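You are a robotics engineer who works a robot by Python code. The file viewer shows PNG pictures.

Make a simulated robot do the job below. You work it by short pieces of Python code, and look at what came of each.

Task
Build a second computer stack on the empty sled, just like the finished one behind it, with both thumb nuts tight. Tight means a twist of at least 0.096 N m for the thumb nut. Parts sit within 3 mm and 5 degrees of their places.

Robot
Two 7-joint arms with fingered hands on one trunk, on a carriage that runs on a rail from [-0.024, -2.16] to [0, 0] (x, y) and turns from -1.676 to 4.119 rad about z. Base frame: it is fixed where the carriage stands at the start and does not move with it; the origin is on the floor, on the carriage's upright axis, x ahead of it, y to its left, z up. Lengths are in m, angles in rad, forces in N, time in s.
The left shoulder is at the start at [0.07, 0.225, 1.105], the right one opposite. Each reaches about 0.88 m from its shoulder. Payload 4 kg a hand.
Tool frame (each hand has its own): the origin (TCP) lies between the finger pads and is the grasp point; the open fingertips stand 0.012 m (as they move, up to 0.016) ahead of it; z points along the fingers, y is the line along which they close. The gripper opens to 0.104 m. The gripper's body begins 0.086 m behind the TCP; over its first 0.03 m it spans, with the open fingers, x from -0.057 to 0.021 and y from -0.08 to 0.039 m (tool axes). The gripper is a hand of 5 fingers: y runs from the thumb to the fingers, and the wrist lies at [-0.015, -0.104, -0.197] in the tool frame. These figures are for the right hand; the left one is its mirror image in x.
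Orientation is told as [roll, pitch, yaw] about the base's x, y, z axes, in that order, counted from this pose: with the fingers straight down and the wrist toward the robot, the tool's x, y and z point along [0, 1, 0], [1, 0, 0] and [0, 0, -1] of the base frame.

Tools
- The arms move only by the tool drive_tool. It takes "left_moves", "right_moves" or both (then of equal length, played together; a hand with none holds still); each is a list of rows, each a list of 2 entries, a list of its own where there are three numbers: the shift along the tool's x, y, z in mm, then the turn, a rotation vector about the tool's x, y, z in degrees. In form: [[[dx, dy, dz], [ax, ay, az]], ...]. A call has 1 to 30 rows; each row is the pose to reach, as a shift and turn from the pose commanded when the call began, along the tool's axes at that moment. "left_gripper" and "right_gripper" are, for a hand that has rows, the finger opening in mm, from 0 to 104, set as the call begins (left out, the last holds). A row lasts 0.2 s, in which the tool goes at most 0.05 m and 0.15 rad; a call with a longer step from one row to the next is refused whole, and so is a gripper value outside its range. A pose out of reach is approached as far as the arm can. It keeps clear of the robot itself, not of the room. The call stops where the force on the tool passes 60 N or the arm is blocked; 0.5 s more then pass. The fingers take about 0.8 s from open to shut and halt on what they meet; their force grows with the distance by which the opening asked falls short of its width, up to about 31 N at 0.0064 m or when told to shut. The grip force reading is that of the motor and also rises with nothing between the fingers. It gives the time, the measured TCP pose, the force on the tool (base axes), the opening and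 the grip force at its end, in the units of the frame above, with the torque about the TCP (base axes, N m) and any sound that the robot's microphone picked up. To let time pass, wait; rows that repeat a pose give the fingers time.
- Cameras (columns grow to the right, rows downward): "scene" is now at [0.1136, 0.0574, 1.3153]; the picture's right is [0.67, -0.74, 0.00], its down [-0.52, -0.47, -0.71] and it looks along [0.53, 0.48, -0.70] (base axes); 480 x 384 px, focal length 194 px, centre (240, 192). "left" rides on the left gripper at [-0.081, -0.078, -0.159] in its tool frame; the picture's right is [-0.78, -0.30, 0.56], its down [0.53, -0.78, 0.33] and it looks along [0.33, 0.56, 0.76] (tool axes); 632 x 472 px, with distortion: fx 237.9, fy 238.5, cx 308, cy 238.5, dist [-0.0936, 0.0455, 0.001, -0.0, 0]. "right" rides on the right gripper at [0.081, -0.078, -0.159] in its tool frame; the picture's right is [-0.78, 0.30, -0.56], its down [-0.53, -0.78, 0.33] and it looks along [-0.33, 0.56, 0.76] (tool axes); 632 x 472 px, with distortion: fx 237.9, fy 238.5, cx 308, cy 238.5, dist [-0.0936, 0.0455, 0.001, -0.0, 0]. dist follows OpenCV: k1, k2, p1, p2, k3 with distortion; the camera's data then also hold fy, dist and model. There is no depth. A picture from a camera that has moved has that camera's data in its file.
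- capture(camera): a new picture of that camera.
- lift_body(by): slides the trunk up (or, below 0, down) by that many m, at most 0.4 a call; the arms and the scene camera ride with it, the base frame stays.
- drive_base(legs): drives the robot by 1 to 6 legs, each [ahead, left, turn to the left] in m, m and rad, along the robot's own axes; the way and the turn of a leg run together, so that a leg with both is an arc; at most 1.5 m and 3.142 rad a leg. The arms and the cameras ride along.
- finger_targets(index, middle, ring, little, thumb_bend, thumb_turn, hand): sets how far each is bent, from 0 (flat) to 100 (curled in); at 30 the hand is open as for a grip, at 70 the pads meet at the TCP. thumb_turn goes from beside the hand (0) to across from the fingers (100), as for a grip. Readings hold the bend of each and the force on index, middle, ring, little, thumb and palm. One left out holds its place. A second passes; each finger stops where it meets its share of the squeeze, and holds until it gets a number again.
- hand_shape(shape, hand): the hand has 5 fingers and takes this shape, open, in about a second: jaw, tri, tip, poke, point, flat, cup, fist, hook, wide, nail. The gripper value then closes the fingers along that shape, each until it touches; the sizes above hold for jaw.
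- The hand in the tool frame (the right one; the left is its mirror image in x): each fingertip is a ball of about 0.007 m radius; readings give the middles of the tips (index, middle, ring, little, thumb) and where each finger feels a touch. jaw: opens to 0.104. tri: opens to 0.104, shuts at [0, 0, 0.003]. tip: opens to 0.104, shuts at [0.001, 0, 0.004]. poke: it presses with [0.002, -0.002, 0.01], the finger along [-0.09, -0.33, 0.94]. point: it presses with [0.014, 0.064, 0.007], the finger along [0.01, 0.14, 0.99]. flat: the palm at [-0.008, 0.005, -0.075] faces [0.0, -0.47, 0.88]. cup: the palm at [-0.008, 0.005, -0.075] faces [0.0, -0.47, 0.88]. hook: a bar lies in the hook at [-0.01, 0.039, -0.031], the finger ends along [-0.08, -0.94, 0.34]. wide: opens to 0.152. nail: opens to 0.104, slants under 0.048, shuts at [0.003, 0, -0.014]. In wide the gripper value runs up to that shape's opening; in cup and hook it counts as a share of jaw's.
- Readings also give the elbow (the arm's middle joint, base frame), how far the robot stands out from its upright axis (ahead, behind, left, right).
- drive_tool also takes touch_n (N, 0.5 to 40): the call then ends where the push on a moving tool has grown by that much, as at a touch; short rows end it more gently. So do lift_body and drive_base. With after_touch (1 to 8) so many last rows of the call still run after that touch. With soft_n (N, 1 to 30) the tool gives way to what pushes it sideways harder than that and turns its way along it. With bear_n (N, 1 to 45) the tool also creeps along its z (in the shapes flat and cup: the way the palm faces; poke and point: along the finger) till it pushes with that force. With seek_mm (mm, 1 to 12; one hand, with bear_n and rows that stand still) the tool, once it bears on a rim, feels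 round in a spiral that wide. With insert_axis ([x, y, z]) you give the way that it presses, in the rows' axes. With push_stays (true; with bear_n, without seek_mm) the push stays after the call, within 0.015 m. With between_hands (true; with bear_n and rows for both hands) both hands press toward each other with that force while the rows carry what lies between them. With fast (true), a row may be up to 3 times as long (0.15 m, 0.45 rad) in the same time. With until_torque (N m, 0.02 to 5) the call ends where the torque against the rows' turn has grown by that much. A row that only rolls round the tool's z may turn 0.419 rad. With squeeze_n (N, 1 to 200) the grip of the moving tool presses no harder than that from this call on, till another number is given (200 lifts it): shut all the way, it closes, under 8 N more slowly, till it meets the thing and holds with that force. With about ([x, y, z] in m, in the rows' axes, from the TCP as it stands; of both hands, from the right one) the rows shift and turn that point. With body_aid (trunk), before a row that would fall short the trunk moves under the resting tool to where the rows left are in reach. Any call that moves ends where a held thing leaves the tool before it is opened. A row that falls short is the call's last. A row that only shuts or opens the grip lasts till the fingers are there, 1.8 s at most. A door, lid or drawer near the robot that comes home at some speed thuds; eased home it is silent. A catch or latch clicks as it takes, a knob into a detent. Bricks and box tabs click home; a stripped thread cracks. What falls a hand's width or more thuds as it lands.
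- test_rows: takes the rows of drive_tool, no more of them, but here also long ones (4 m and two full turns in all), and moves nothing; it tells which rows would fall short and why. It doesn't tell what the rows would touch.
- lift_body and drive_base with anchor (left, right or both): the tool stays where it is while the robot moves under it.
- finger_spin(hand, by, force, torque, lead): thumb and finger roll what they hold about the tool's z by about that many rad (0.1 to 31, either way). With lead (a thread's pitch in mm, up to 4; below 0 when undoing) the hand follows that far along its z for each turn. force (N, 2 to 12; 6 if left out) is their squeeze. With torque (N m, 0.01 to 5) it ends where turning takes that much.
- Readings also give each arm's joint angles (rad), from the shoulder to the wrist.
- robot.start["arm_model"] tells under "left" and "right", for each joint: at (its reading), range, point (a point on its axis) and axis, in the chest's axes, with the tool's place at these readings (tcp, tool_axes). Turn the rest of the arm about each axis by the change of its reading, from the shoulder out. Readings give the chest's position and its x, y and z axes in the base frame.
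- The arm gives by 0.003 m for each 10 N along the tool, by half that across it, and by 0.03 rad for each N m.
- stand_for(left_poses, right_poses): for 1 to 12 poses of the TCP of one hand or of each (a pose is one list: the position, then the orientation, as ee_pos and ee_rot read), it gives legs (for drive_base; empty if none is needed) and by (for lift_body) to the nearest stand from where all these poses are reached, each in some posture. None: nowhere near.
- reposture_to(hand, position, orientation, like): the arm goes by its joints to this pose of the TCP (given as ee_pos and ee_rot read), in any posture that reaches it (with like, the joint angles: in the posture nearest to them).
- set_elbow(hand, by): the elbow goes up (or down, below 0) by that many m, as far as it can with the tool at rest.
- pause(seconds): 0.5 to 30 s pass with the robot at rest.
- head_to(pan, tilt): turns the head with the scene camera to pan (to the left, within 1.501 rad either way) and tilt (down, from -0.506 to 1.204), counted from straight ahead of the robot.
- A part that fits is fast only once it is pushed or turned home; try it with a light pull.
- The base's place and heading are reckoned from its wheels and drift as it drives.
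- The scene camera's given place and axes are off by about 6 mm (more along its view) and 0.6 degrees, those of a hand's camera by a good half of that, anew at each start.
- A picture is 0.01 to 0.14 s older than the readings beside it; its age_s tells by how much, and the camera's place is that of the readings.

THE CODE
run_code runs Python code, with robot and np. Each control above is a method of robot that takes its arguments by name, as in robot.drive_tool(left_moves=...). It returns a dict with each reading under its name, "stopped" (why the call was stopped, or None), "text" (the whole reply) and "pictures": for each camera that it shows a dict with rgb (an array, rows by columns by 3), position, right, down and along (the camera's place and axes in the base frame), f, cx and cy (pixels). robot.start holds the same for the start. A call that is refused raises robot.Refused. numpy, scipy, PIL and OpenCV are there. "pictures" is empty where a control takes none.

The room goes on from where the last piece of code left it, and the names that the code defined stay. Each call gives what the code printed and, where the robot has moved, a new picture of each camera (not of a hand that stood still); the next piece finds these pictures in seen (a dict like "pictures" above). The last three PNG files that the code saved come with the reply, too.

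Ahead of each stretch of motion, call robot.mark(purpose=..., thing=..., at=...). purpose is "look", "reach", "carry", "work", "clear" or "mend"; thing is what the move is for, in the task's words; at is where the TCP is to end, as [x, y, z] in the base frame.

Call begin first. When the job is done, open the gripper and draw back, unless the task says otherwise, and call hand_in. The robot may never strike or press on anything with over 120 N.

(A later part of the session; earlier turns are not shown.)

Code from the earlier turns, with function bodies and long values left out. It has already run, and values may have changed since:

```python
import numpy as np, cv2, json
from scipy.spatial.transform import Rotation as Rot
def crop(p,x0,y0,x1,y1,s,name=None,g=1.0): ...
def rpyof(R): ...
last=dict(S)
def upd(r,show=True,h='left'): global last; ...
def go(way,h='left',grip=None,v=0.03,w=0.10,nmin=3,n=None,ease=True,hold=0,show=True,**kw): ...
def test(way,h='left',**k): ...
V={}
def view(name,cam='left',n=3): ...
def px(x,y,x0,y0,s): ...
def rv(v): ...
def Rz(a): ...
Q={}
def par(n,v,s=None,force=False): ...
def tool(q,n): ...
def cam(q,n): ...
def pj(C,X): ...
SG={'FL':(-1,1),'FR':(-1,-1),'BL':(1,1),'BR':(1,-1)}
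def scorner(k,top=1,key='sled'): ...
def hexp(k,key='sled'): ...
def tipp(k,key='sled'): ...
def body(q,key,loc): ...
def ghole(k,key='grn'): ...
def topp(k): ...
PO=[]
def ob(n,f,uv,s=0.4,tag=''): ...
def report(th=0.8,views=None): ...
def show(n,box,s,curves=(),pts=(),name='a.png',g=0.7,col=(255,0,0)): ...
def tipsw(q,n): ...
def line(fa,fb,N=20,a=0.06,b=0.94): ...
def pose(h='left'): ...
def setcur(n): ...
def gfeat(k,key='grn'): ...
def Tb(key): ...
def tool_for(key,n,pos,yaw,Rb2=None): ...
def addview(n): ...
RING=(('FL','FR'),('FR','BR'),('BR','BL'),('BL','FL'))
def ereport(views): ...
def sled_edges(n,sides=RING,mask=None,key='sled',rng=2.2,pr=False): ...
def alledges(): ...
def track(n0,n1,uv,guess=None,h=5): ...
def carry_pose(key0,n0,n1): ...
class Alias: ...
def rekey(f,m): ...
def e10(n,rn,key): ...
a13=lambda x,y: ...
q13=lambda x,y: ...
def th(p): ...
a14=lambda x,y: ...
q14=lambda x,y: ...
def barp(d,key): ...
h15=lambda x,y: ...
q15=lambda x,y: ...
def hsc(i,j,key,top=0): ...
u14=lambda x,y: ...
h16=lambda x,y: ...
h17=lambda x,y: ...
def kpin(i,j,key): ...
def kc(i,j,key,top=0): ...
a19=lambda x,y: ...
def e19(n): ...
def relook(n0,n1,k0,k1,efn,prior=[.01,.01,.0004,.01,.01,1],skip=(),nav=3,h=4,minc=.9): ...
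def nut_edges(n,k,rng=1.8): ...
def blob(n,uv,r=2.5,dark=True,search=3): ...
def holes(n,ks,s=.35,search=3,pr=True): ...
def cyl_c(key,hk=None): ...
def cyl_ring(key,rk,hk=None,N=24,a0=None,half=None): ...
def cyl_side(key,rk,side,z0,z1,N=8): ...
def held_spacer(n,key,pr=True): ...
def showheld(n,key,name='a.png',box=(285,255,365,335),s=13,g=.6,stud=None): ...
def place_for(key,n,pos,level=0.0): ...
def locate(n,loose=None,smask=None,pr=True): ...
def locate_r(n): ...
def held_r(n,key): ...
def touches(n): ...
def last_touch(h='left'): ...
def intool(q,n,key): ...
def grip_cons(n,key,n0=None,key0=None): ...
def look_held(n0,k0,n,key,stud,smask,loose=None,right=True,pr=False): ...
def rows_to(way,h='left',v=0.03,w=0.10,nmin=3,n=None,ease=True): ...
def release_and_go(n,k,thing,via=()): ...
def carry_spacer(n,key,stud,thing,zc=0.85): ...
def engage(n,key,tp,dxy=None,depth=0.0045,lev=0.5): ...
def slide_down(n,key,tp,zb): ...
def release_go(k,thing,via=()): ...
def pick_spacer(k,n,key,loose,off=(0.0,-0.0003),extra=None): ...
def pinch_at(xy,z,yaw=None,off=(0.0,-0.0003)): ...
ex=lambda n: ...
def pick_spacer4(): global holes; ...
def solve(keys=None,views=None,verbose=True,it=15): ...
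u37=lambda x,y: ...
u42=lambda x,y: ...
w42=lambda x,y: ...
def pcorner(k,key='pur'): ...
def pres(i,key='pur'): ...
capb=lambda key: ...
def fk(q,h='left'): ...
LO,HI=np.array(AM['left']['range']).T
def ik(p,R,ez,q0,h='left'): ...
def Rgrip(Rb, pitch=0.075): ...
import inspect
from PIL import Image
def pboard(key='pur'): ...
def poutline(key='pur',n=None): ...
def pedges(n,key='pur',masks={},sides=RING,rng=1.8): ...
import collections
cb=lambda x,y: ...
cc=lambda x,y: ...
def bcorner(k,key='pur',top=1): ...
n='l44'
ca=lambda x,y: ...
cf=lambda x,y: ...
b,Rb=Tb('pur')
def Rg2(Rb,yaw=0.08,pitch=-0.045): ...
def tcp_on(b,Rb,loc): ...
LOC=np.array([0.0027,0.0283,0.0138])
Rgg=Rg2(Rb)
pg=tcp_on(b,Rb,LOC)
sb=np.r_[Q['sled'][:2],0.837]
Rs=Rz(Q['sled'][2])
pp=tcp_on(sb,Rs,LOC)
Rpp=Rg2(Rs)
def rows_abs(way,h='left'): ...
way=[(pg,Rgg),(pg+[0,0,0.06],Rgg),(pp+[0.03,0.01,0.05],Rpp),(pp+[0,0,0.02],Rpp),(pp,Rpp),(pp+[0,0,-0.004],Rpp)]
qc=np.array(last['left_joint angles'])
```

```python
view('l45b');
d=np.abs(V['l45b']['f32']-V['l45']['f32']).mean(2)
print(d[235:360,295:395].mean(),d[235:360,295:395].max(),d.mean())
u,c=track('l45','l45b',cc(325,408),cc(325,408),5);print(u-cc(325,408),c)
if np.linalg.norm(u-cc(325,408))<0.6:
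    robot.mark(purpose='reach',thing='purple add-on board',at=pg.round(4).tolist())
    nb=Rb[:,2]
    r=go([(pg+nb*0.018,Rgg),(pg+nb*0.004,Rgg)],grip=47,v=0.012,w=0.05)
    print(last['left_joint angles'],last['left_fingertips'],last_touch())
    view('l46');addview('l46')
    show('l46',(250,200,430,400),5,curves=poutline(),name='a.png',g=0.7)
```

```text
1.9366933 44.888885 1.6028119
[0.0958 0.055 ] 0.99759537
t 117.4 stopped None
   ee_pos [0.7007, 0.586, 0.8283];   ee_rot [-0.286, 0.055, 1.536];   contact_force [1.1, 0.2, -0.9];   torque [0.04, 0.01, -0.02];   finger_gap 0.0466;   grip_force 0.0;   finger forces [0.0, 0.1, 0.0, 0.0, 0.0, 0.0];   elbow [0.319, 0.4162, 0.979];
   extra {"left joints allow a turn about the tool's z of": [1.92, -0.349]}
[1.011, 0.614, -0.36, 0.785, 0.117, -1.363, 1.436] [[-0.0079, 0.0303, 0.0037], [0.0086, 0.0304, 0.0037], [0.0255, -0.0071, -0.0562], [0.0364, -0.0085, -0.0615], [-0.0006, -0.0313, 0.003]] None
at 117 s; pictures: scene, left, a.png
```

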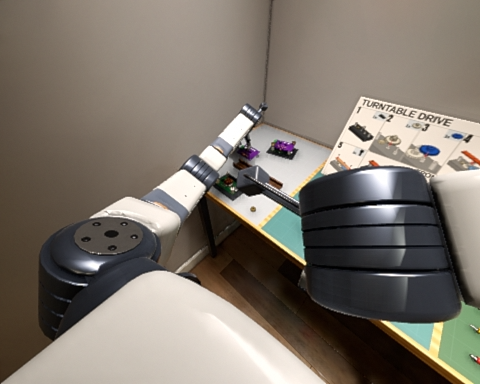

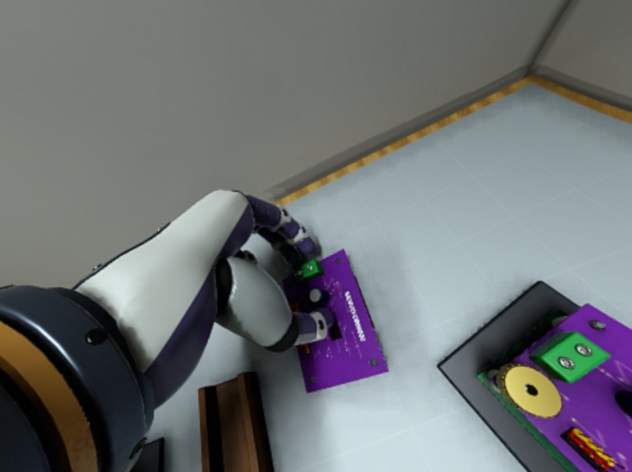

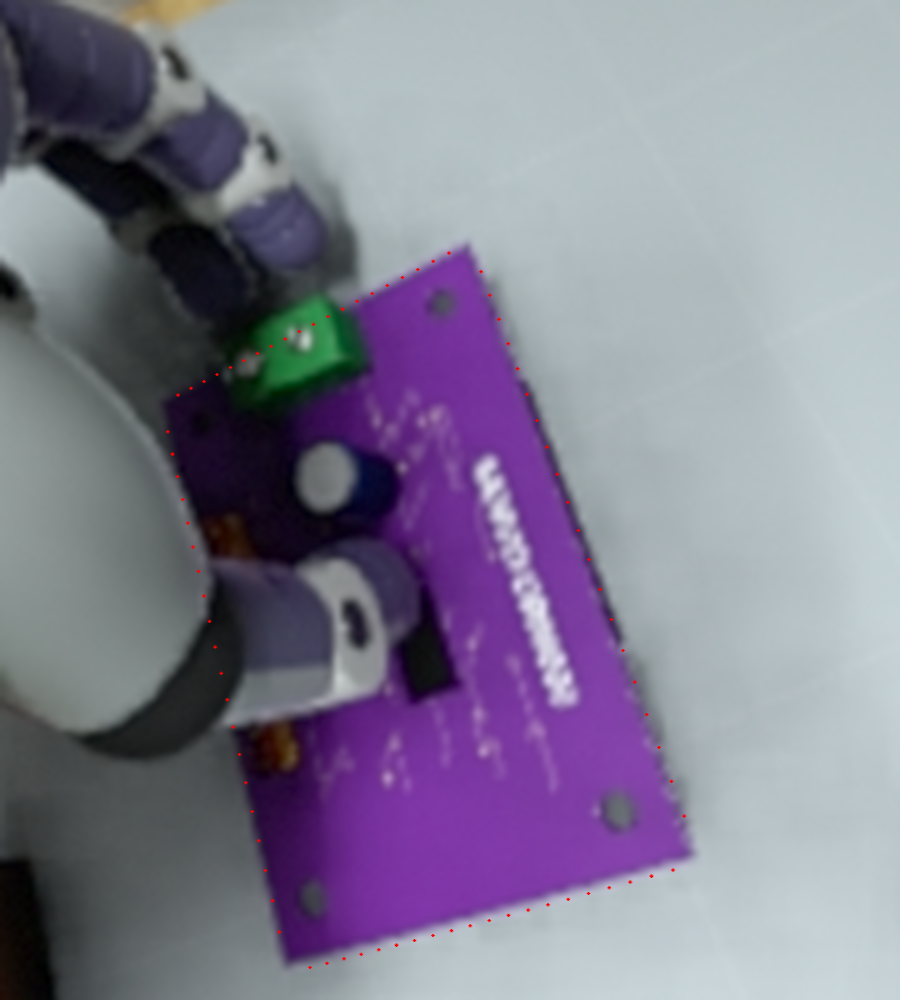

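```python
n='l46';ca=lambda x,y:px(x,y,250,200,5)
PO[:]=[o for o in PO if o[0]!=n]
def cblob(n,uv,r=4,ch=1,sign=1):
    im=V[n]['f32'][...,ch]*sign;u=np.array(uv,float)
    for _ in range(4):
        x0,y0=int(round(u[0])),int(round(u[1]));yy,xx=np.mgrid[y0-8:y0+9,x0-8:x0+9];w=im[y0-8:y0+9,x0-8:x0+9]
        d=np.hypot(xx-u[0],yy-u[1]);bg=np.median(w[(d>r+0.5)&(d<r+2.5)]);pk=np.median(w[d<1.6])
        m=np.clip((w-bg)/(pk-bg+1e-6),0,1)*(d<r+0.8);m[m<0.2]=0
        u=np.array([(m*xx).sum(),(m*yy).sum()])/m.sum()
    return u
for k,uv in dict(BL=(441,301),BR=(617,811),FR=(313,899)).items():
    u=cblob(n,ca(*uv));print(k,(u-ca(*uv)).round(2));ob(n,ghole(k,'pur'),u,0.3,'ph'+k)
ob(n,ghole('FL','pur'),ca(199,421),0.6,'phFL')
ob(n,gfeat('p_cap','pur'),ca(326,478),0.4,'pcap');ob(n,gfeat('p_ta','pur'),ca(299,339),0.4,'pta')
ob(n,bcorner('BL'),ca(322,293),0.6,'bkBL');ob(n,bcorner('BR',top=0),ca(372,365),0.6,'bk0')
solve(['v_'+n],[n],verbose=False)
print(pedges(n,masks={'FLFR':lambda u:u[:,1]>355,'BLFL':lambda u:(u[:,0]>325)},sides=[RING[0],RING[1],RING[3]]))
ob(n,pcorner('BL'),ca(469,242),0.5,'pBL');ob(n,pcorner('BR'),ca(695,854),0.5,'pBR');ob(n,pcorner('FR'),ca(286,966),0.5,'pFR')
solve(['pur','pdim','blk','fin','p_cap','p_chip','p_ta','p_tb','v_l44','v_l45','v_l46'],['l0','l37','l42','r42','l44','l45','l46'],verbose=['pur','pdim','blk','p_cap','v_l46'])
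b,Rb=Tb('pur');t,R=tool(Q,n)
print(((t-b)@Rb*1000).round(1),Rot.from_matrix(R.T@Rg2(Rb)).as_rotvec().round(3))
for tp in last['left_fingertips']: print(((t+R@np.array(tp)-b)@Rb*1000).round(1))
show(n,(250,200,430,400),5,curves=poutline(),pts=[tipsw(Q,n)],name='a.png',g=0.55)
```

```text
BL [0.82 0.24]
BR [ 0.31 -0.34]
FR [ 1.28 -0.31]
{'FLFR': (7, 0.19, 0.17), 'FRBR': (24, -0.66, 0.12), 'BLFL': (6, -0.67, 0.07)}
pur [ 701.2  556.7  809.9    8.6 -278.   -99.7] +- [0.3 0.1 0.2 2.9 3.5 1.5]
pdim [34.1 48.1] +- [0.1 0.1]
blk [ 0.2 40.4 10.9  5.7 12. ] +- [0.2 0.2 0.2 0.1 0.4]
p_cap [ 3.7 16.2 14.9] +- [0.2 0.2 0.3]
v_l46 [ 0.1 -0.6  0.3 -0.1 -1.1  1.7] +- [0.4 0.2 0.4 1.9 1.9 1.5]
rms 0.87 330
[ 2.6 27.9 18.1] [ 0.001  0.009 -0.001]
[ 8.1 58.5 13.2]
[-8.3 57.3 13. ]
[-22.9  21.2  74.4]
[-33.8  19.1  79.6]
[ 5.7 -3.4 16.5]
at 117 s; pictures: a.png
```

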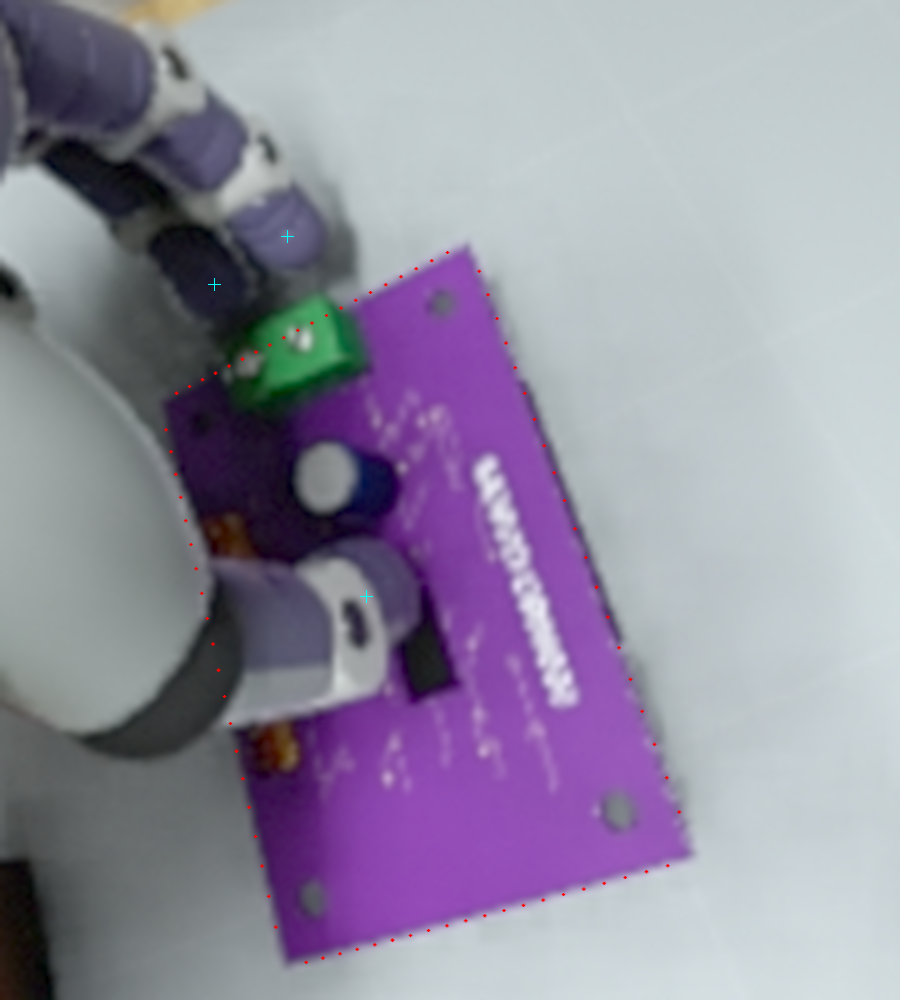

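```python
setcur('l46');t,R=tool(Q,'l46')
pg=t+Rb@np.array([-0.0004,0.0001,-0.0043])
r=go([(pg,R)],n=3)
r=upd(robot.drive_tool(left_moves=[[[0,0,0],[0,0,0]]]*2,left_gripper=0,squeeze_n=7))
print(last['left_fingertips'],last_touch())
view('l47');addview('l47')
show('l47',(250,200,430,400),5,curves=poutline(),pts=[tipsw(Q,'l47')],name='a.png',g=0.55)
```

```text
t 118.3 stopped None
   ee_pos [0.6997, 0.5852, 0.8247];   ee_rot [-0.286, 0.055, 1.536];   contact_force [-0.8, -0.5, 0.2];   torque [-0.02, -0.03, -0.01];   finger_gap 0.0472;   grip_force 0.0;   finger forces [0.0, 0.0, 0.0, 0.0, 0.0, 0.0];   elbow [0.3175, 0.415, 0.9821];
   extra {"left joints allow a turn about the tool's z of": [1.92, -0.349]}
t 120.1 stopped None
   ee_pos [0.6998, 0.5852, 0.825];   ee_rot [-0.286, 0.055, 1.536];   contact_force [-0.7, 1.3, 0.4];   torque [0.02, -0.01, 0.01];   finger_gap 0.0313;   grip_force 7.0;   finger forces [3.5, 3.8, 0.0, 0.0, 6.9, 0.0];   elbow [0.3175, 0.415, 0.9821];
   extra {'left_mean force': [-0.04, -0.02, 0.16], 'left_touch': [[-0.0085, 0.0167, 0.0046], [0.0082, 0.0185, 0.0046], None, None, [-0.0005, -0.0193, 0.0035]], 'right_mean force': [-0.2, 0.14, 0.02], "left joints allow a turn about the tool's z of": [1.92, -0.349]}
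[[-0.0088, 0.0223, 0.0038], [0.0075, 0.0228, 0.0037], [0.0255, -0.0074, -0.0614], [0.0366, -0.0069, -0.0681], [-0.0004, -0.0253, 0.0029]] [[-0.0085, 0.0167, 0.0046], [0.0082, 0.0185, 0.0046], None, None, [-0.0005, -0.0193, 0.0035]]
at 120 s; pictures: scene, left, a.png
```

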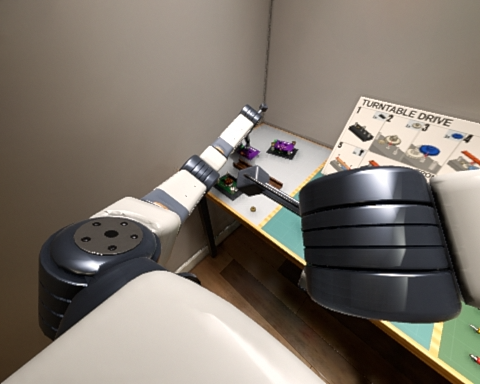

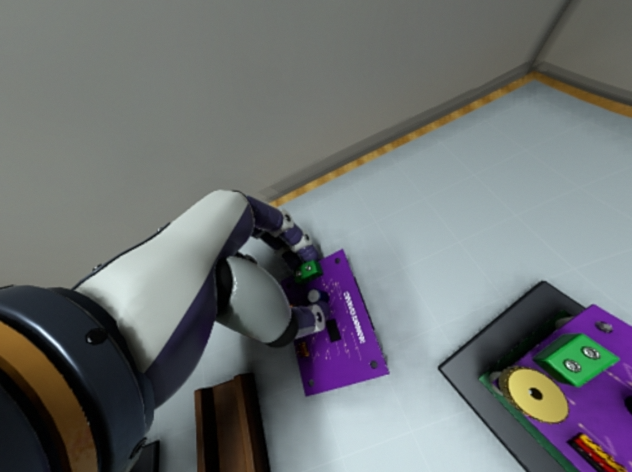

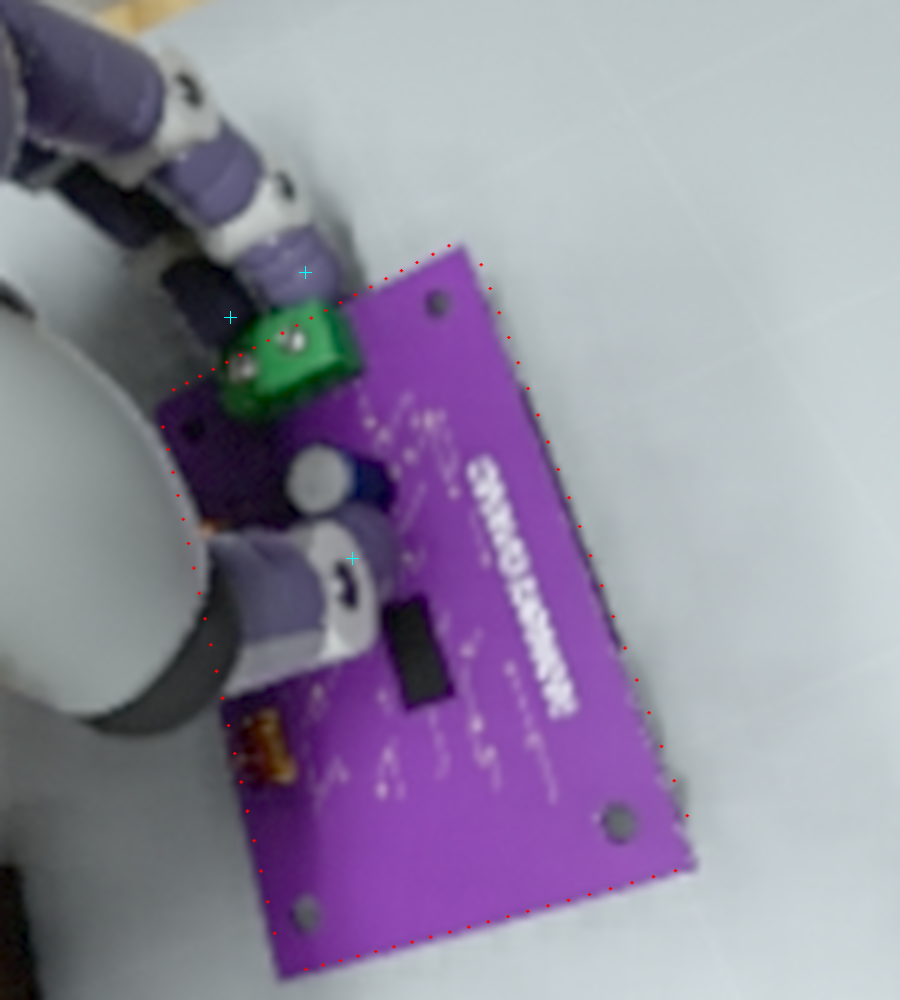

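```python
def pfit(n,key,guess,masks=None,pr=True,sides=None):
    """board pose in view n from holes, capacitor, chip and edges"""
    par(key,guess,[.003]*3+[.04]*3,force=True)
    PO[:]=[o for o in PO if not(o[0]==n and o[4][0]=='p')]
    for it in range(2):
        Cm=cam(Q,n)
        m=masks or {}
        o=pedges(n,key,masks=m,sides=sides or RING,rng=2.2 if it==0 else 1.6)
        solve([key],[n],verbose=False)
    if pr: print(o)
n='l47';ca=lambda x,y:px(x,y,250,200,5)
par('u47',Q['pur'],[.003]*3+[.04]*3,force=True)
PO[:]=[o for o in PO if o[0]!=n]
for k,uv in dict(BL=(437,302),BR=(619,822),FR=(306,914),FL=(194,430)).items(): ob(n,ghole(k,'u47'),ca(*uv),0.35,'ph'+k)
ob(n,gfeat('p_cap','u47'),ca(318,480),0.35,'pcap');ob(n,gfeat('p_ta','u47'),ca(291,341),0.4,'pta');ob(n,gfeat('p_chip','u47'),ca(419,652),0.4,'pchip')
ob(n,pcorner('BL','u47'),ca(464,243),0.5,'pBL');ob(n,pcorner('BR','u47'),ca(698,869),0.5,'pBR');ob(n,pcorner('FR','u47'),ca(280,981),0.5,'pFR')
solve(['u47'],[n],verbose=False)
print(pedges(n,'u47',masks={'FLFR':lambda u:u[:,1]>355,'BLFL':lambda u:(u[:,0]>325)},sides=[RING[0],RING[1],RING[3]]))
solve(['u47'],[n])
t,R=tool(Q,n);b,Rb=Tb('u47');print(((t-b)@Rb*1000).round(1),Rot.from_matrix(R.T@Rg2(Rb)).as_rotvec().round(3))
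def simview(n,key,pos,yaw):
    t1,R1=tool_for(key,n,pos,yaw);t0,R0_=tool(Q,n);C=cam(Q,n);D=R1@R0_.T
    C2=(t1+D@(C[0]-t0),D@C[1])+tuple(C[2:])
    img=np.full((472,632,3),230,np.uint8)
    q=dict(Q);q['tmp']=np.r_[pos,0,0,yaw]
    def poly(X,col): cv2.polylines(img,[np.round(pj(C2,X)).astype(np.int32)],True,col,1)
    poly(np.vstack([pcorner(k,'tmp')(q,n) for k in ['FL','FR','BR','BL']]),(150,0,150))
    poly(np.vstack([pcorner(k,'gs')(q,n) for k in ['FL','FR','BR','BL']]),(0,150,0))
    poly(np.vstack([scorner(k)(q,n) for k in ['FL','FR','BR','BL']]),(0,0,0))
    for k in SG: cv2.circle(img,tuple(np.round(pj(C2,tipp(k)(q,n))[0]).astype(int)),3,(255,0,0),1)
    for k in ('nut1','nut2'): cv2.circle(img,tuple(np.round(pj(C2,topp(k)(q,n))[0]).astype(int)),9,(200,150,0),1)
    return img,t1,R1
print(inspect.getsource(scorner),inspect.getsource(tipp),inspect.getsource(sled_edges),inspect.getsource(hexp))
ims=[]
for off in ([0,0,0.035],[0.005,0.025,0.035],[0,0.012,0.025]):
    im,t1,R1=simview(n,'u47',sb+off,Q['sled'][2]);ims.append(im[150:472,200:500]);print(t1.round(4),rpyof(R1))
Image.fromarray(np.hstack(ims)).save('a.png')
```

```text
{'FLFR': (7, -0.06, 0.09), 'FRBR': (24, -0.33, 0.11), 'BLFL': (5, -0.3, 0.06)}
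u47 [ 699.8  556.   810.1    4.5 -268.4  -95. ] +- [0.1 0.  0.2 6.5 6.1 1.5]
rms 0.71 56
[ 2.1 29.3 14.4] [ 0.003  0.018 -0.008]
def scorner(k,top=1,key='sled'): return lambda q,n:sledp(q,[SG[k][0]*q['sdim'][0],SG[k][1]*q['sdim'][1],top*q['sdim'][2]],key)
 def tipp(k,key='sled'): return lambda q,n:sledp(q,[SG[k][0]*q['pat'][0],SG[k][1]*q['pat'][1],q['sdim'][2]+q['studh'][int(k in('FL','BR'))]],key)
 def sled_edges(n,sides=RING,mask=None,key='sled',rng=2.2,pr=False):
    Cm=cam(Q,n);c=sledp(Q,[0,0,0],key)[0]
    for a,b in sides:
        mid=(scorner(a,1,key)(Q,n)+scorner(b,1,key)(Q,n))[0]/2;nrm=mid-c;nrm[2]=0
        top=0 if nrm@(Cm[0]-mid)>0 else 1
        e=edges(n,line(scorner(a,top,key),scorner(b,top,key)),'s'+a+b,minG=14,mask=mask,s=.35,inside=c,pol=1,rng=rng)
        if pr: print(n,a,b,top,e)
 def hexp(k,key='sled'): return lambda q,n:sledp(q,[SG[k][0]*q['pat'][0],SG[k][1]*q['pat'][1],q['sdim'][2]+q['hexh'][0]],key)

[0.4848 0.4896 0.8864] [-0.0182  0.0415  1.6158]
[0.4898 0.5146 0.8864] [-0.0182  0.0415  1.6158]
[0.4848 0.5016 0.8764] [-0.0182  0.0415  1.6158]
at 120 s; pictures: a.png
```

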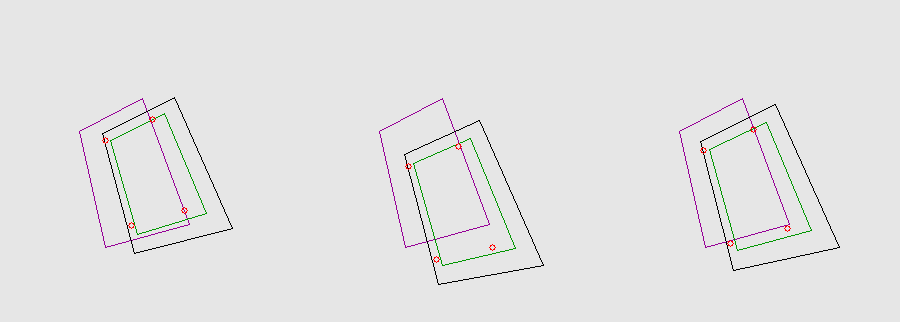

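```python
setcur('l47');t,R=tool(Q,'l47')
t1,R1=tool_for('u47','l47',sb+[0,0.02,0.035],Q['sled'][2])
def slerp(Ra,Rb_,u): return Ra@rv(Rot.from_matrix(Ra.T@Rb_).as_rotvec()*u)
way=[(t+[-0.002,0,0.025],slerp(R,R1,0.1)),(t+[-0.03,-0.01,0.058],slerp(R,R1,0.45)),(t1+[0.06,0.02,0.006],slerp(R,R1,0.9)),(t1,R1)]
rr=test(way,v=0.02,w=0.05)
robot.mark(purpose='carry',thing='purple add-on board',at=tool_for('u47','l47',sb,Q['sled'][2])[0].round(4).tolist())
if 'every row is in reach' in rr['text']:
    r=go(way,v=0.02,w=0.05)
    print(last['left_joint angles'],last['left_fingertips'],last_touch())
    view('l48');addview('l48');view('r48','right');addview('r48')
    par('u48',carry_pose('u47','l47','l48'),[.003]*3+[.04]*3,force=True);print(Q['u48'])
    show('l48',(250,200,480,460),4,curves=poutline('u48')+[line(scorner(a),scorner(b_))(Q,None) for a,b_ in RING],pts=[tipp(k)(Q,None) for k in SG],name='a.png',g=0.6)
    crop(V['r48'],0,0,160,130,6,'b.png',0.8)
```

```text
every row is in reach
left fingertips at the last pose, as now bent (base frame): [[0.494, 0.531, 0.882], [0.477, 0.531, 0.882], [0.46, 0.503, 0.949], [0.449, 0.503, 0.955], [0.487, 0.483, 0.885]]
t 124.5 stopped None
   ee_pos [0.4854, 0.508, 0.8883];   ee_rot [-0.018, 0.047, 1.619];   contact_force [0.3, -0.2, -1.0];   torque [0.0, -0.02, -0.01];   finger_gap 0.0313;   grip_force 6.9;   finger forces [3.6, 3.6, 0.0, 0.1, 6.9, 0.0];   elbow [0.1801, 0.5383, 1.0279];
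   extra {'left_touch': [[-0.0082, 0.016, 0.004], [0.0089, 0.0165, 0.0039], None, None, [-0.0018, -0.0187, 0.0028]], "left joints allow a turn about the tool's z of": [4.538, -1.222]}
[0.838, 1.192, -0.716, 1.791, 0.775, -2.011, 1.899] [[-0.0084, 0.0226, 0.0038], [0.0093, 0.0213, 0.0038], [0.0244, -0.004, -0.0663], [0.0372, -0.0061, -0.0707], [-0.0011, -0.0257, 0.0034]] [[-0.0082, 0.016, 0.004], [0.0089, 0.0165, 0.0039], None, None, [-0.0018, -0.0187, 0.0028]]
[ 0.4835  0.479   0.8736 -0.005  -0.0008 -0.0249]
at 125 s; pictures: scene, left, a.png, b.png
```

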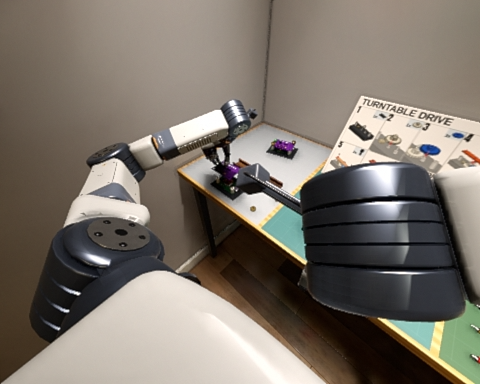

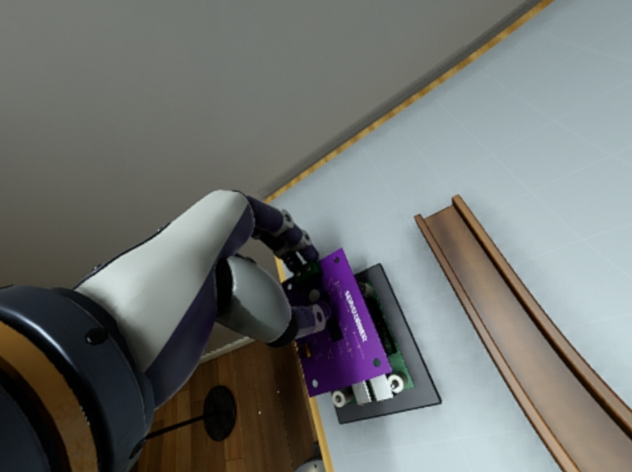

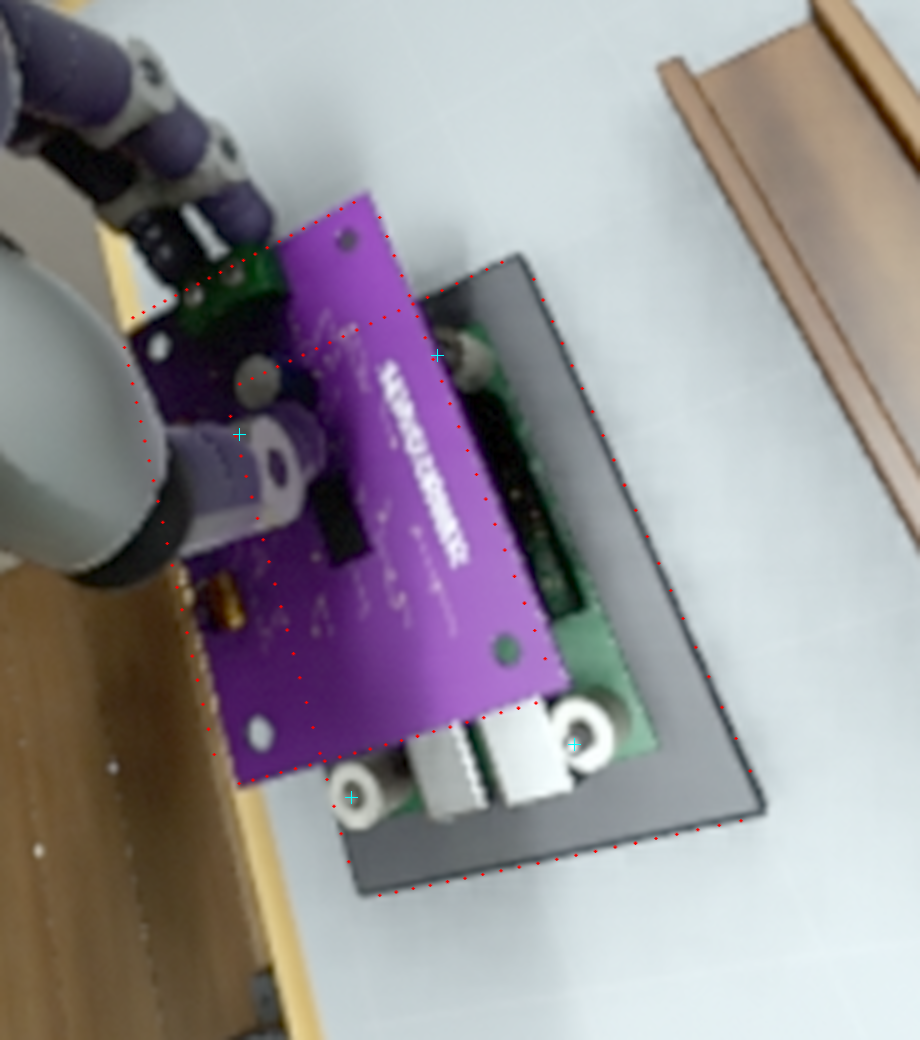

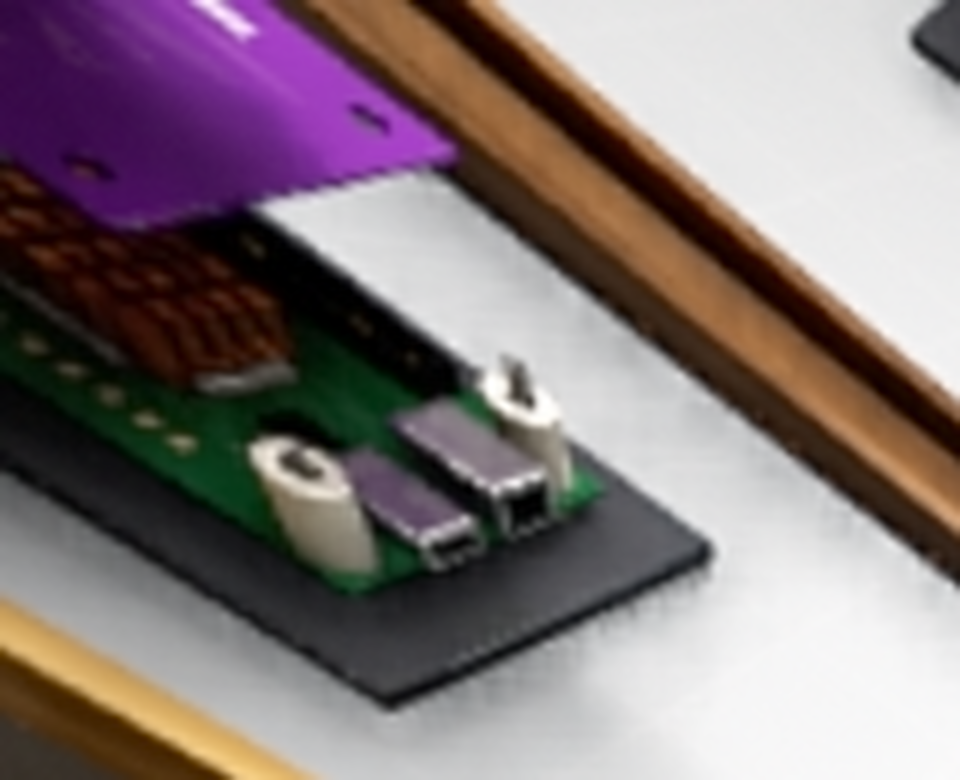

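```python
def fitp(n,key,box,holes_,feats,rn=None,rholes={},rcorn={},sm=None,pm=None):
    PO[:]=[o for o in PO if o[0]!=n]
    for k,uv in holes_.items(): ob(n,ghole(k,key),uv,0.3,'ph'+k)
    for k,uv in feats.items(): ob(n,gfeat(k,key),uv,0.4,k)
n='l48';ca=lambda x,y:px(x,y,250,200,4);cr=lambda x,y:px(x,y,0,0,6)
H={}
for k,uv in dict(BL=(346,240),BR=(506,649),FR=(260,733),FL=(159,346)).items():
    H[k]=cblob(n,ca(*uv),r=4.2 if k[1]=='R' else 3.4);print(k,(H[k]-ca(*uv)).round(2))
fitp(n,'u48',None,H,dict(p_cap=ca(256,380),p_chip=ca(339,519),p_ta=ca(234,274),p_tb=ca(194,296)))
solve(['u48'],[n],verbose=False)
for _ in range(2):
    print(pedges(n,'u48',masks={'FLFR':lambda u:u[:,1]>355,'BLFL':lambda u:(u[:,0]>322),'FRBR':lambda u:(u[:,0]<328)|((u[:,0]>356)&(u[:,0]<383)),'BRBL':lambda u:(u[:,1]<272)|(u[:,1]>358)}))
    sled_edges(n,[RING[1],RING[2]],pr=True);sled_edges(n,[RING[0]],mask=lambda u:u[:,1]>409,pr=True);sled_edges(n,[RING[3]],mask=lambda u:u[:,0]>357,pr=True)
    solve(['u48','v_l48'],[n],verbose=False)
crop(V[n],320,355,420,420,10,'a.png',0.9)
solve(['u48','v_l48'],[n]);ereport([n])
show(n,(320,355,420,420),10,curves=poutline('u48'),pts=[tipp(k)(Q,None) for k in SG]+[ghole(k,'u48')(Q,n) for k in SG],name='b.png',g=0.9)
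show('r48',(0,0,130,125),8,curves=poutline('u48'),pts=[tipp(k)(Q,None) for k in SG]+[ghole(k,'u48')(Q,n) for k in SG],name='c.png',g=0.8)
```

```text
BL [-3.47  2.47]
BR [ 2.17 -0.07]
FR [-0.09  0.12]
FL [-0.09  0.19]
{'FLFR': (7, -0.99, 0.18), 'FRBR': (12, -0.43, 0.21), 'BRBL': (6, 0.2, 0.33), 'BLFL': (7, 0.56, 0.13)}
l48 FR BR 1 (20, 0.0, 0.14)
l48 BR BL 0 (20, -0.47, 0.09)
l48 FL FR 1 (1, 0.3, 0.0)
l48 BL FL 1 (5, 0.64, 0.12)
{'FLFR': (7, -0.2, 0.2), 'FRBR': (12, -0.25, 0.21), 'BRBL': (6, -0.1, 0.25), 'BLFL': (7, -0.14, 0.12)}
l48 FR BR 1 (20, -0.15, 0.13)
l48 BR BL 0 (20, -0.2, 0.08)
l48 FL FR 1 (1, -0.4, 0.0)
l48 BL FL 1 (5, -0.02, 0.16)
u48 [485.2 478.5 871.9   0.1 -14.6   6.6] +- [0.2 0.2 0.4 6.9 6.5 2.4]
v_l48 [ 0.1 -0.2 -1.6 -0.2  0.7 -0.1] +- [0.2 0.2 0.3 1.9 1.9 1.2]
rms 1.87 94
l48 peFLFR 7 0.04 0.2 | l48 peFRBR 12 0.08 0.21 | l48 peBRBL 6 -0.09 0.25 | l48 peBLFL 7 -0.04 0.12 | l48 sFRBR 20 -0.02 0.13 | l48 sBRBL 20 0.01 0.08 | l48 sFLFR 1 0.26 0.0 | l48 sBLFL 5 -0.14 0.16 |
at 125 s; pictures: a.png, b.png, c.png
```

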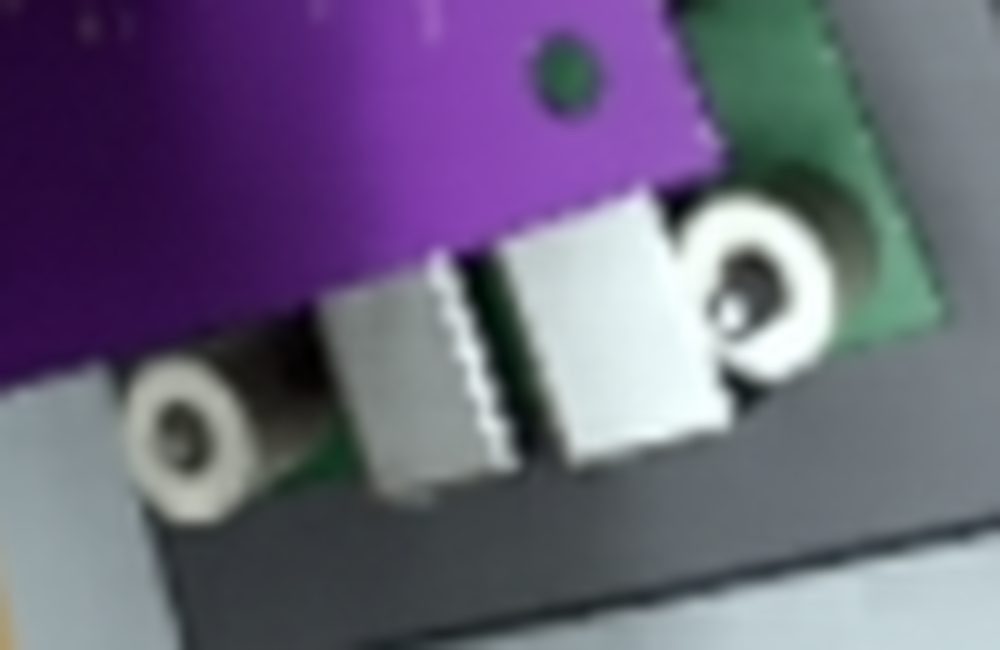

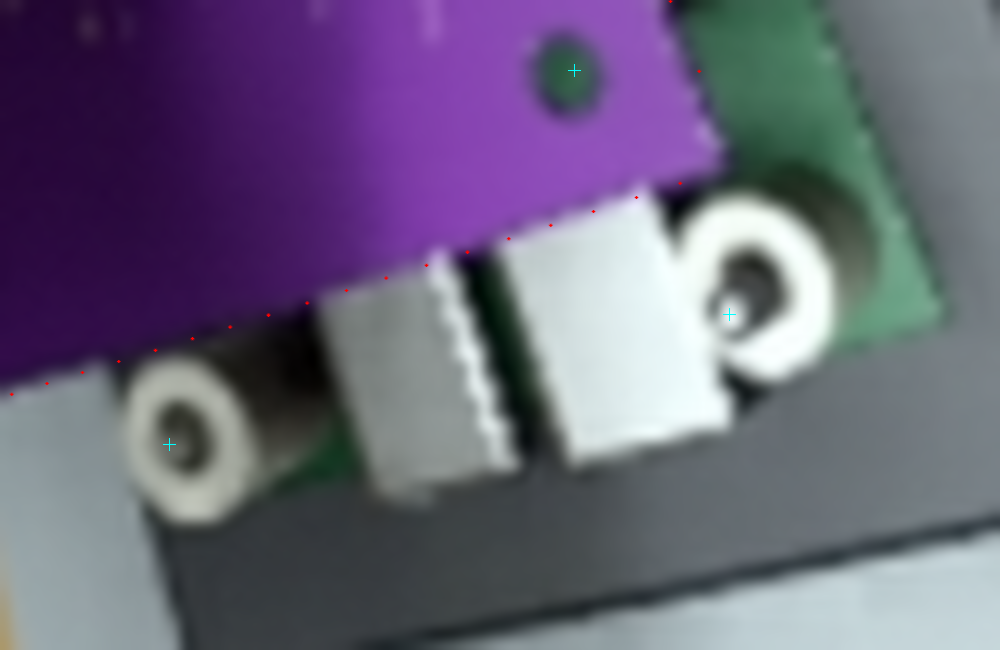

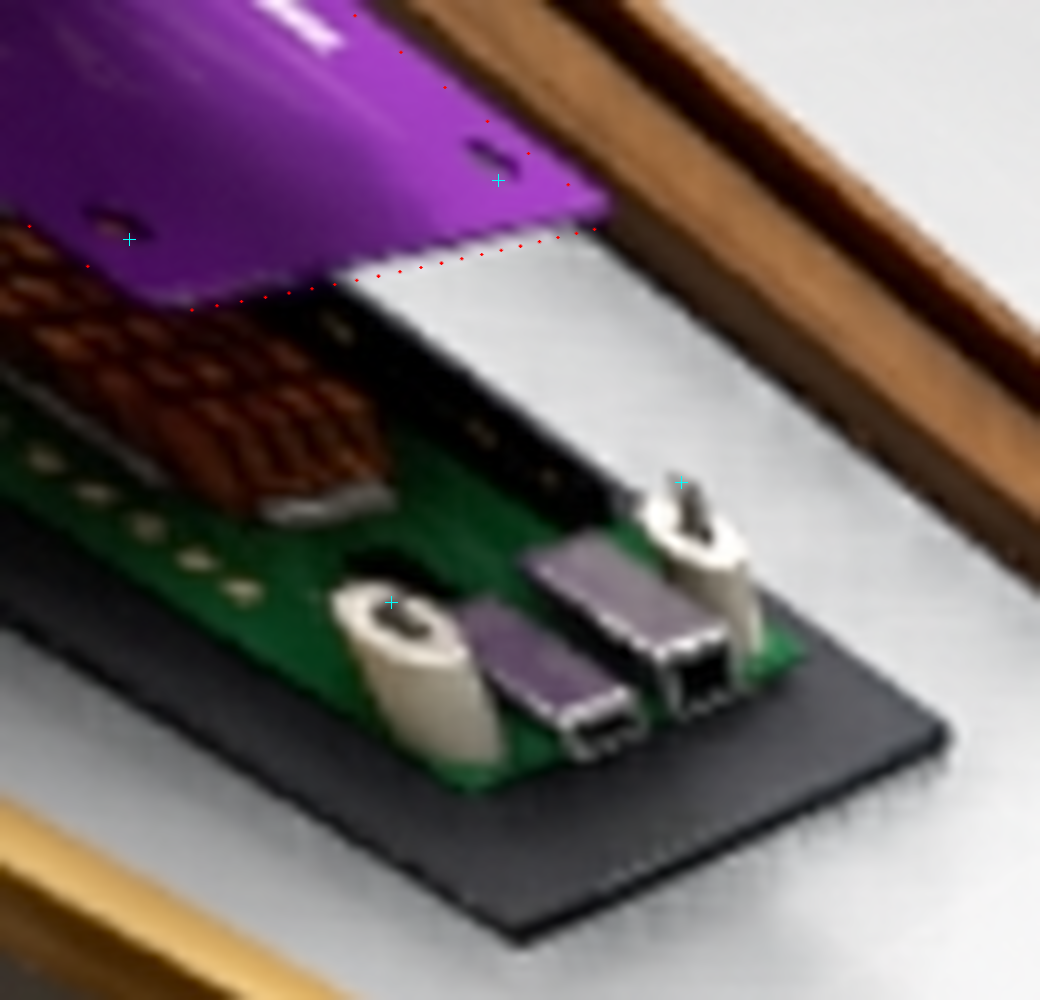

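```python
def pblob(n,uv,r=4,w3=(0.5,-1,0.5)):
    """hole centre: where the purple colour is missing"""
    f=V[n]['f32'];im=(f@np.array(w3))/(f.sum(2)+30);u=np.array(uv,float)
    for _ in range(5):
        x0,y0=int(round(u[0])),int(round(u[1]));yy,xx=np.mgrid[y0-9:y0+10,x0-9:x0+10];w=im[y0-9:y0+10,x0-9:x0+10]
        d=np.hypot(xx-u[0],yy-u[1]);bg=np.median(w[(d>r+1)&(d<r+3)]);pk=np.median(w[d<1.6])
        m=np.clip((w-bg)/(pk-bg+1e-9),0,1)*(d<r+1.2);m[m<0.25]=0
        u=np.array([(m*xx).sum(),(m*yy).sum()])/m.sum()
    return u
H0=dict(BL=ca(346,240),BR=px(567,74,320,355,10),FR=ca(260,733),FL=ca(159,346))
for k in H0: print(k,(pblob(n,H0[k],4.2 if k[1]=='R' else 3.4)-H0[k]).round(2))
fitp(n,'u48',None,H0,dict(p_cap=ca(256,380),p_chip=ca(339,519),p_ta=ca(234,274),p_tb=ca(194,296)))
ob(n,tipp('BR'),px(729,314,320,355,10),0.4,'tBR')
locate_r('r48');print(Q['v_r48'])
cr=lambda x,y:px(x,y,0,0,8)
PO[:]=[o for o in PO if not(o[0]=='r48' and o[4][0]=='p')]
ob('r48',ghole('BR','u48'),cr(493,159),0.35,'phBR');ob('r48',ghole('FR','u48'),cr(118,223),0.35,'phFR');ob('r48',pcorner('BR','u48'),cr(618,205),0.6,'pBR')
solve(['u48','v_l48','v_r48'],[n,'r48']);ereport([n,'r48'])
def rep(views,th=0.5):
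    for n_,f,uv,s,t in PO:
        if n_ in views:
            e=pj(cam(Q,n_),f(Q,n_))[0]-uv
            if np.linalg.norm(e)>th: print(n_,t,e.round(2),end=' | ')
    print()
rep([n,'r48'])
t,R=tool(Q,n);b,Rb=Tb('u48');print(((t-b)@Rb*1000).round(1),Rot.from_matrix(R.T@Rg2(Rb)).as_rotvec().round(3))
print(Q['gs'],Q['sled'],Q['pat'])
```

```text
BL [0.41 0.04]
BR [0.02 0.02]
FR [-0.16  0.1 ]
FL [ 0.34 -0.23]
[ 0.0001 -0.0002 -0.     -0.0002 -0.0008  0.0007]
u48 [485.4 478.7 872.7 -16.1 -31.4   6.1] +- [0.2 0.1 0.3 4.5 4.8 2.1]
v_l48 [ 0.2 -0.  -1.2 -1.2  1.2 -0.4] +- [0.2 0.1 0.3 1.6 1.8 1.2]
v_r48 [ 0.5  0.2 -0.7 -0.4 -1.   1. ] +- [0.7 0.7 0.8 1.6 1.6 1.4]
rms 0.74 140
l48 peFLFR 7 0.12 0.16 | l48 peFRBR 12 0.06 0.2 | l48 peBRBL 6 -0.17 0.43 | l48 peBLFL 7 0.08 0.11 | l48 sFRBR 20 -0.03 0.13 | l48 sBRBL 20 0.0 0.08 | l48 sFLFR 1 0.04 0.0 | l48 sBLFL 5 -0.33 0.16 | r48 sFLFR 9 -0.01 0.09 | r48 sFRBR 20 -0.03 0.12 | r48 sBRBL 3 0.14 0.05 | 
l48 phBL [0.88 0.19] | l48 phFR [ 0.36 -0.38] | l48 p_cap [0.4  0.72] | l48 p_ta [-0.16 -0.69] | l48 p_tb [-0.41 -0.97] | r48 sFR [-0.22  0.95] | r48 sBR [-0.08  0.98] | r48 pBR [-0.81 -0.11] | 
[ 1.7 29.3 14.3] [ 0.015 -0.015 -0.038]
[ 0.4816  0.4604  0.8152  0.0001  0.0007 -0.017 ] [ 0.4819  0.4604 -0.0274] [0.0259 0.0399]
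at 125 s; pictures: none, as the robot has not moved
```

```python
setcur('l48');t,R=tool(Q,'l48')
YS=Q['sled'][2]+0.002
t1,R1=tool_for('u48','l48',sb+[0,0,0.012],YS)
print(t1,rpyof(R1))
r=go([(t1+[0.0005,0.003,0.010],slerp(R,R1,0.85)),(t1,R1)],v=0.007,w=0.02)
print(last['left_joint angles'],last['left_fingertips'],last_touch())
def look2(i,key0,n0):
    ln,rn,key=f'l{i}',f'r{i}',f'u{i}'
    view(ln);addview(ln);view(rn,'right');addview(rn)
    par(key,carry_pose(key0,n0,ln),[.003]*3+[.04]*3,force=True)
    return ln,rn,key
ln,rn,key=look2(49,'u48','l48');print(Q[key])
show(ln,(270,235,450,435),5,curves=poutline(key)+[line(scorner(a),scorner(b_))(Q,None) for a,b_ in RING],name='a.png',g=0.6)
crop(V[rn],0,0,130,125,8,'b.png',0.8)
```

```text
[0.4843 0.4897 0.8633] [0.0133 0.0303 1.5876]
t 126.3 stopped None
   ee_pos [0.4839, 0.4896, 0.864];   ee_rot [0.014, 0.034, 1.592];   contact_force [1.4, 0.3, 0.0];   torque [-0.02, 0.01, 0.01];   finger_gap 0.0298;   grip_force 7.0;   finger forces [2.8, 3.4, 0.0, 0.0, 6.0, 0.0];   elbow [0.1913, 0.5333, 1.0225];
   extra {'left_touch': [[-0.0084, 0.0156, 0.0039], [0.0096, 0.0176, 0.0036], None, None, [-0.0012, -0.0194, 0.0031]], "left joints allow a turn about the tool's z of": [4.712, -1.222]}
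[0.86, 1.175, -0.819, 1.812, 0.777, -2.0, 1.944] [[-0.0095, 0.0217, 0.0046], [0.0093, 0.0213, 0.0038], [0.0244, -0.004, -0.0663], [0.0372, -0.0061, -0.0707], [-0.0005, -0.0262, 0.0031]] [[-0.0084, 0.0156, 0.0039], [0.0096, 0.0176, 0.0036], None, None, [-0.0012, -0.0194, 0.0031]]
[ 0.4819  0.4607  0.8494 -0.0034  0.0017 -0.0205]
at 126 s; pictures: scene, left, a.png, b.png
```

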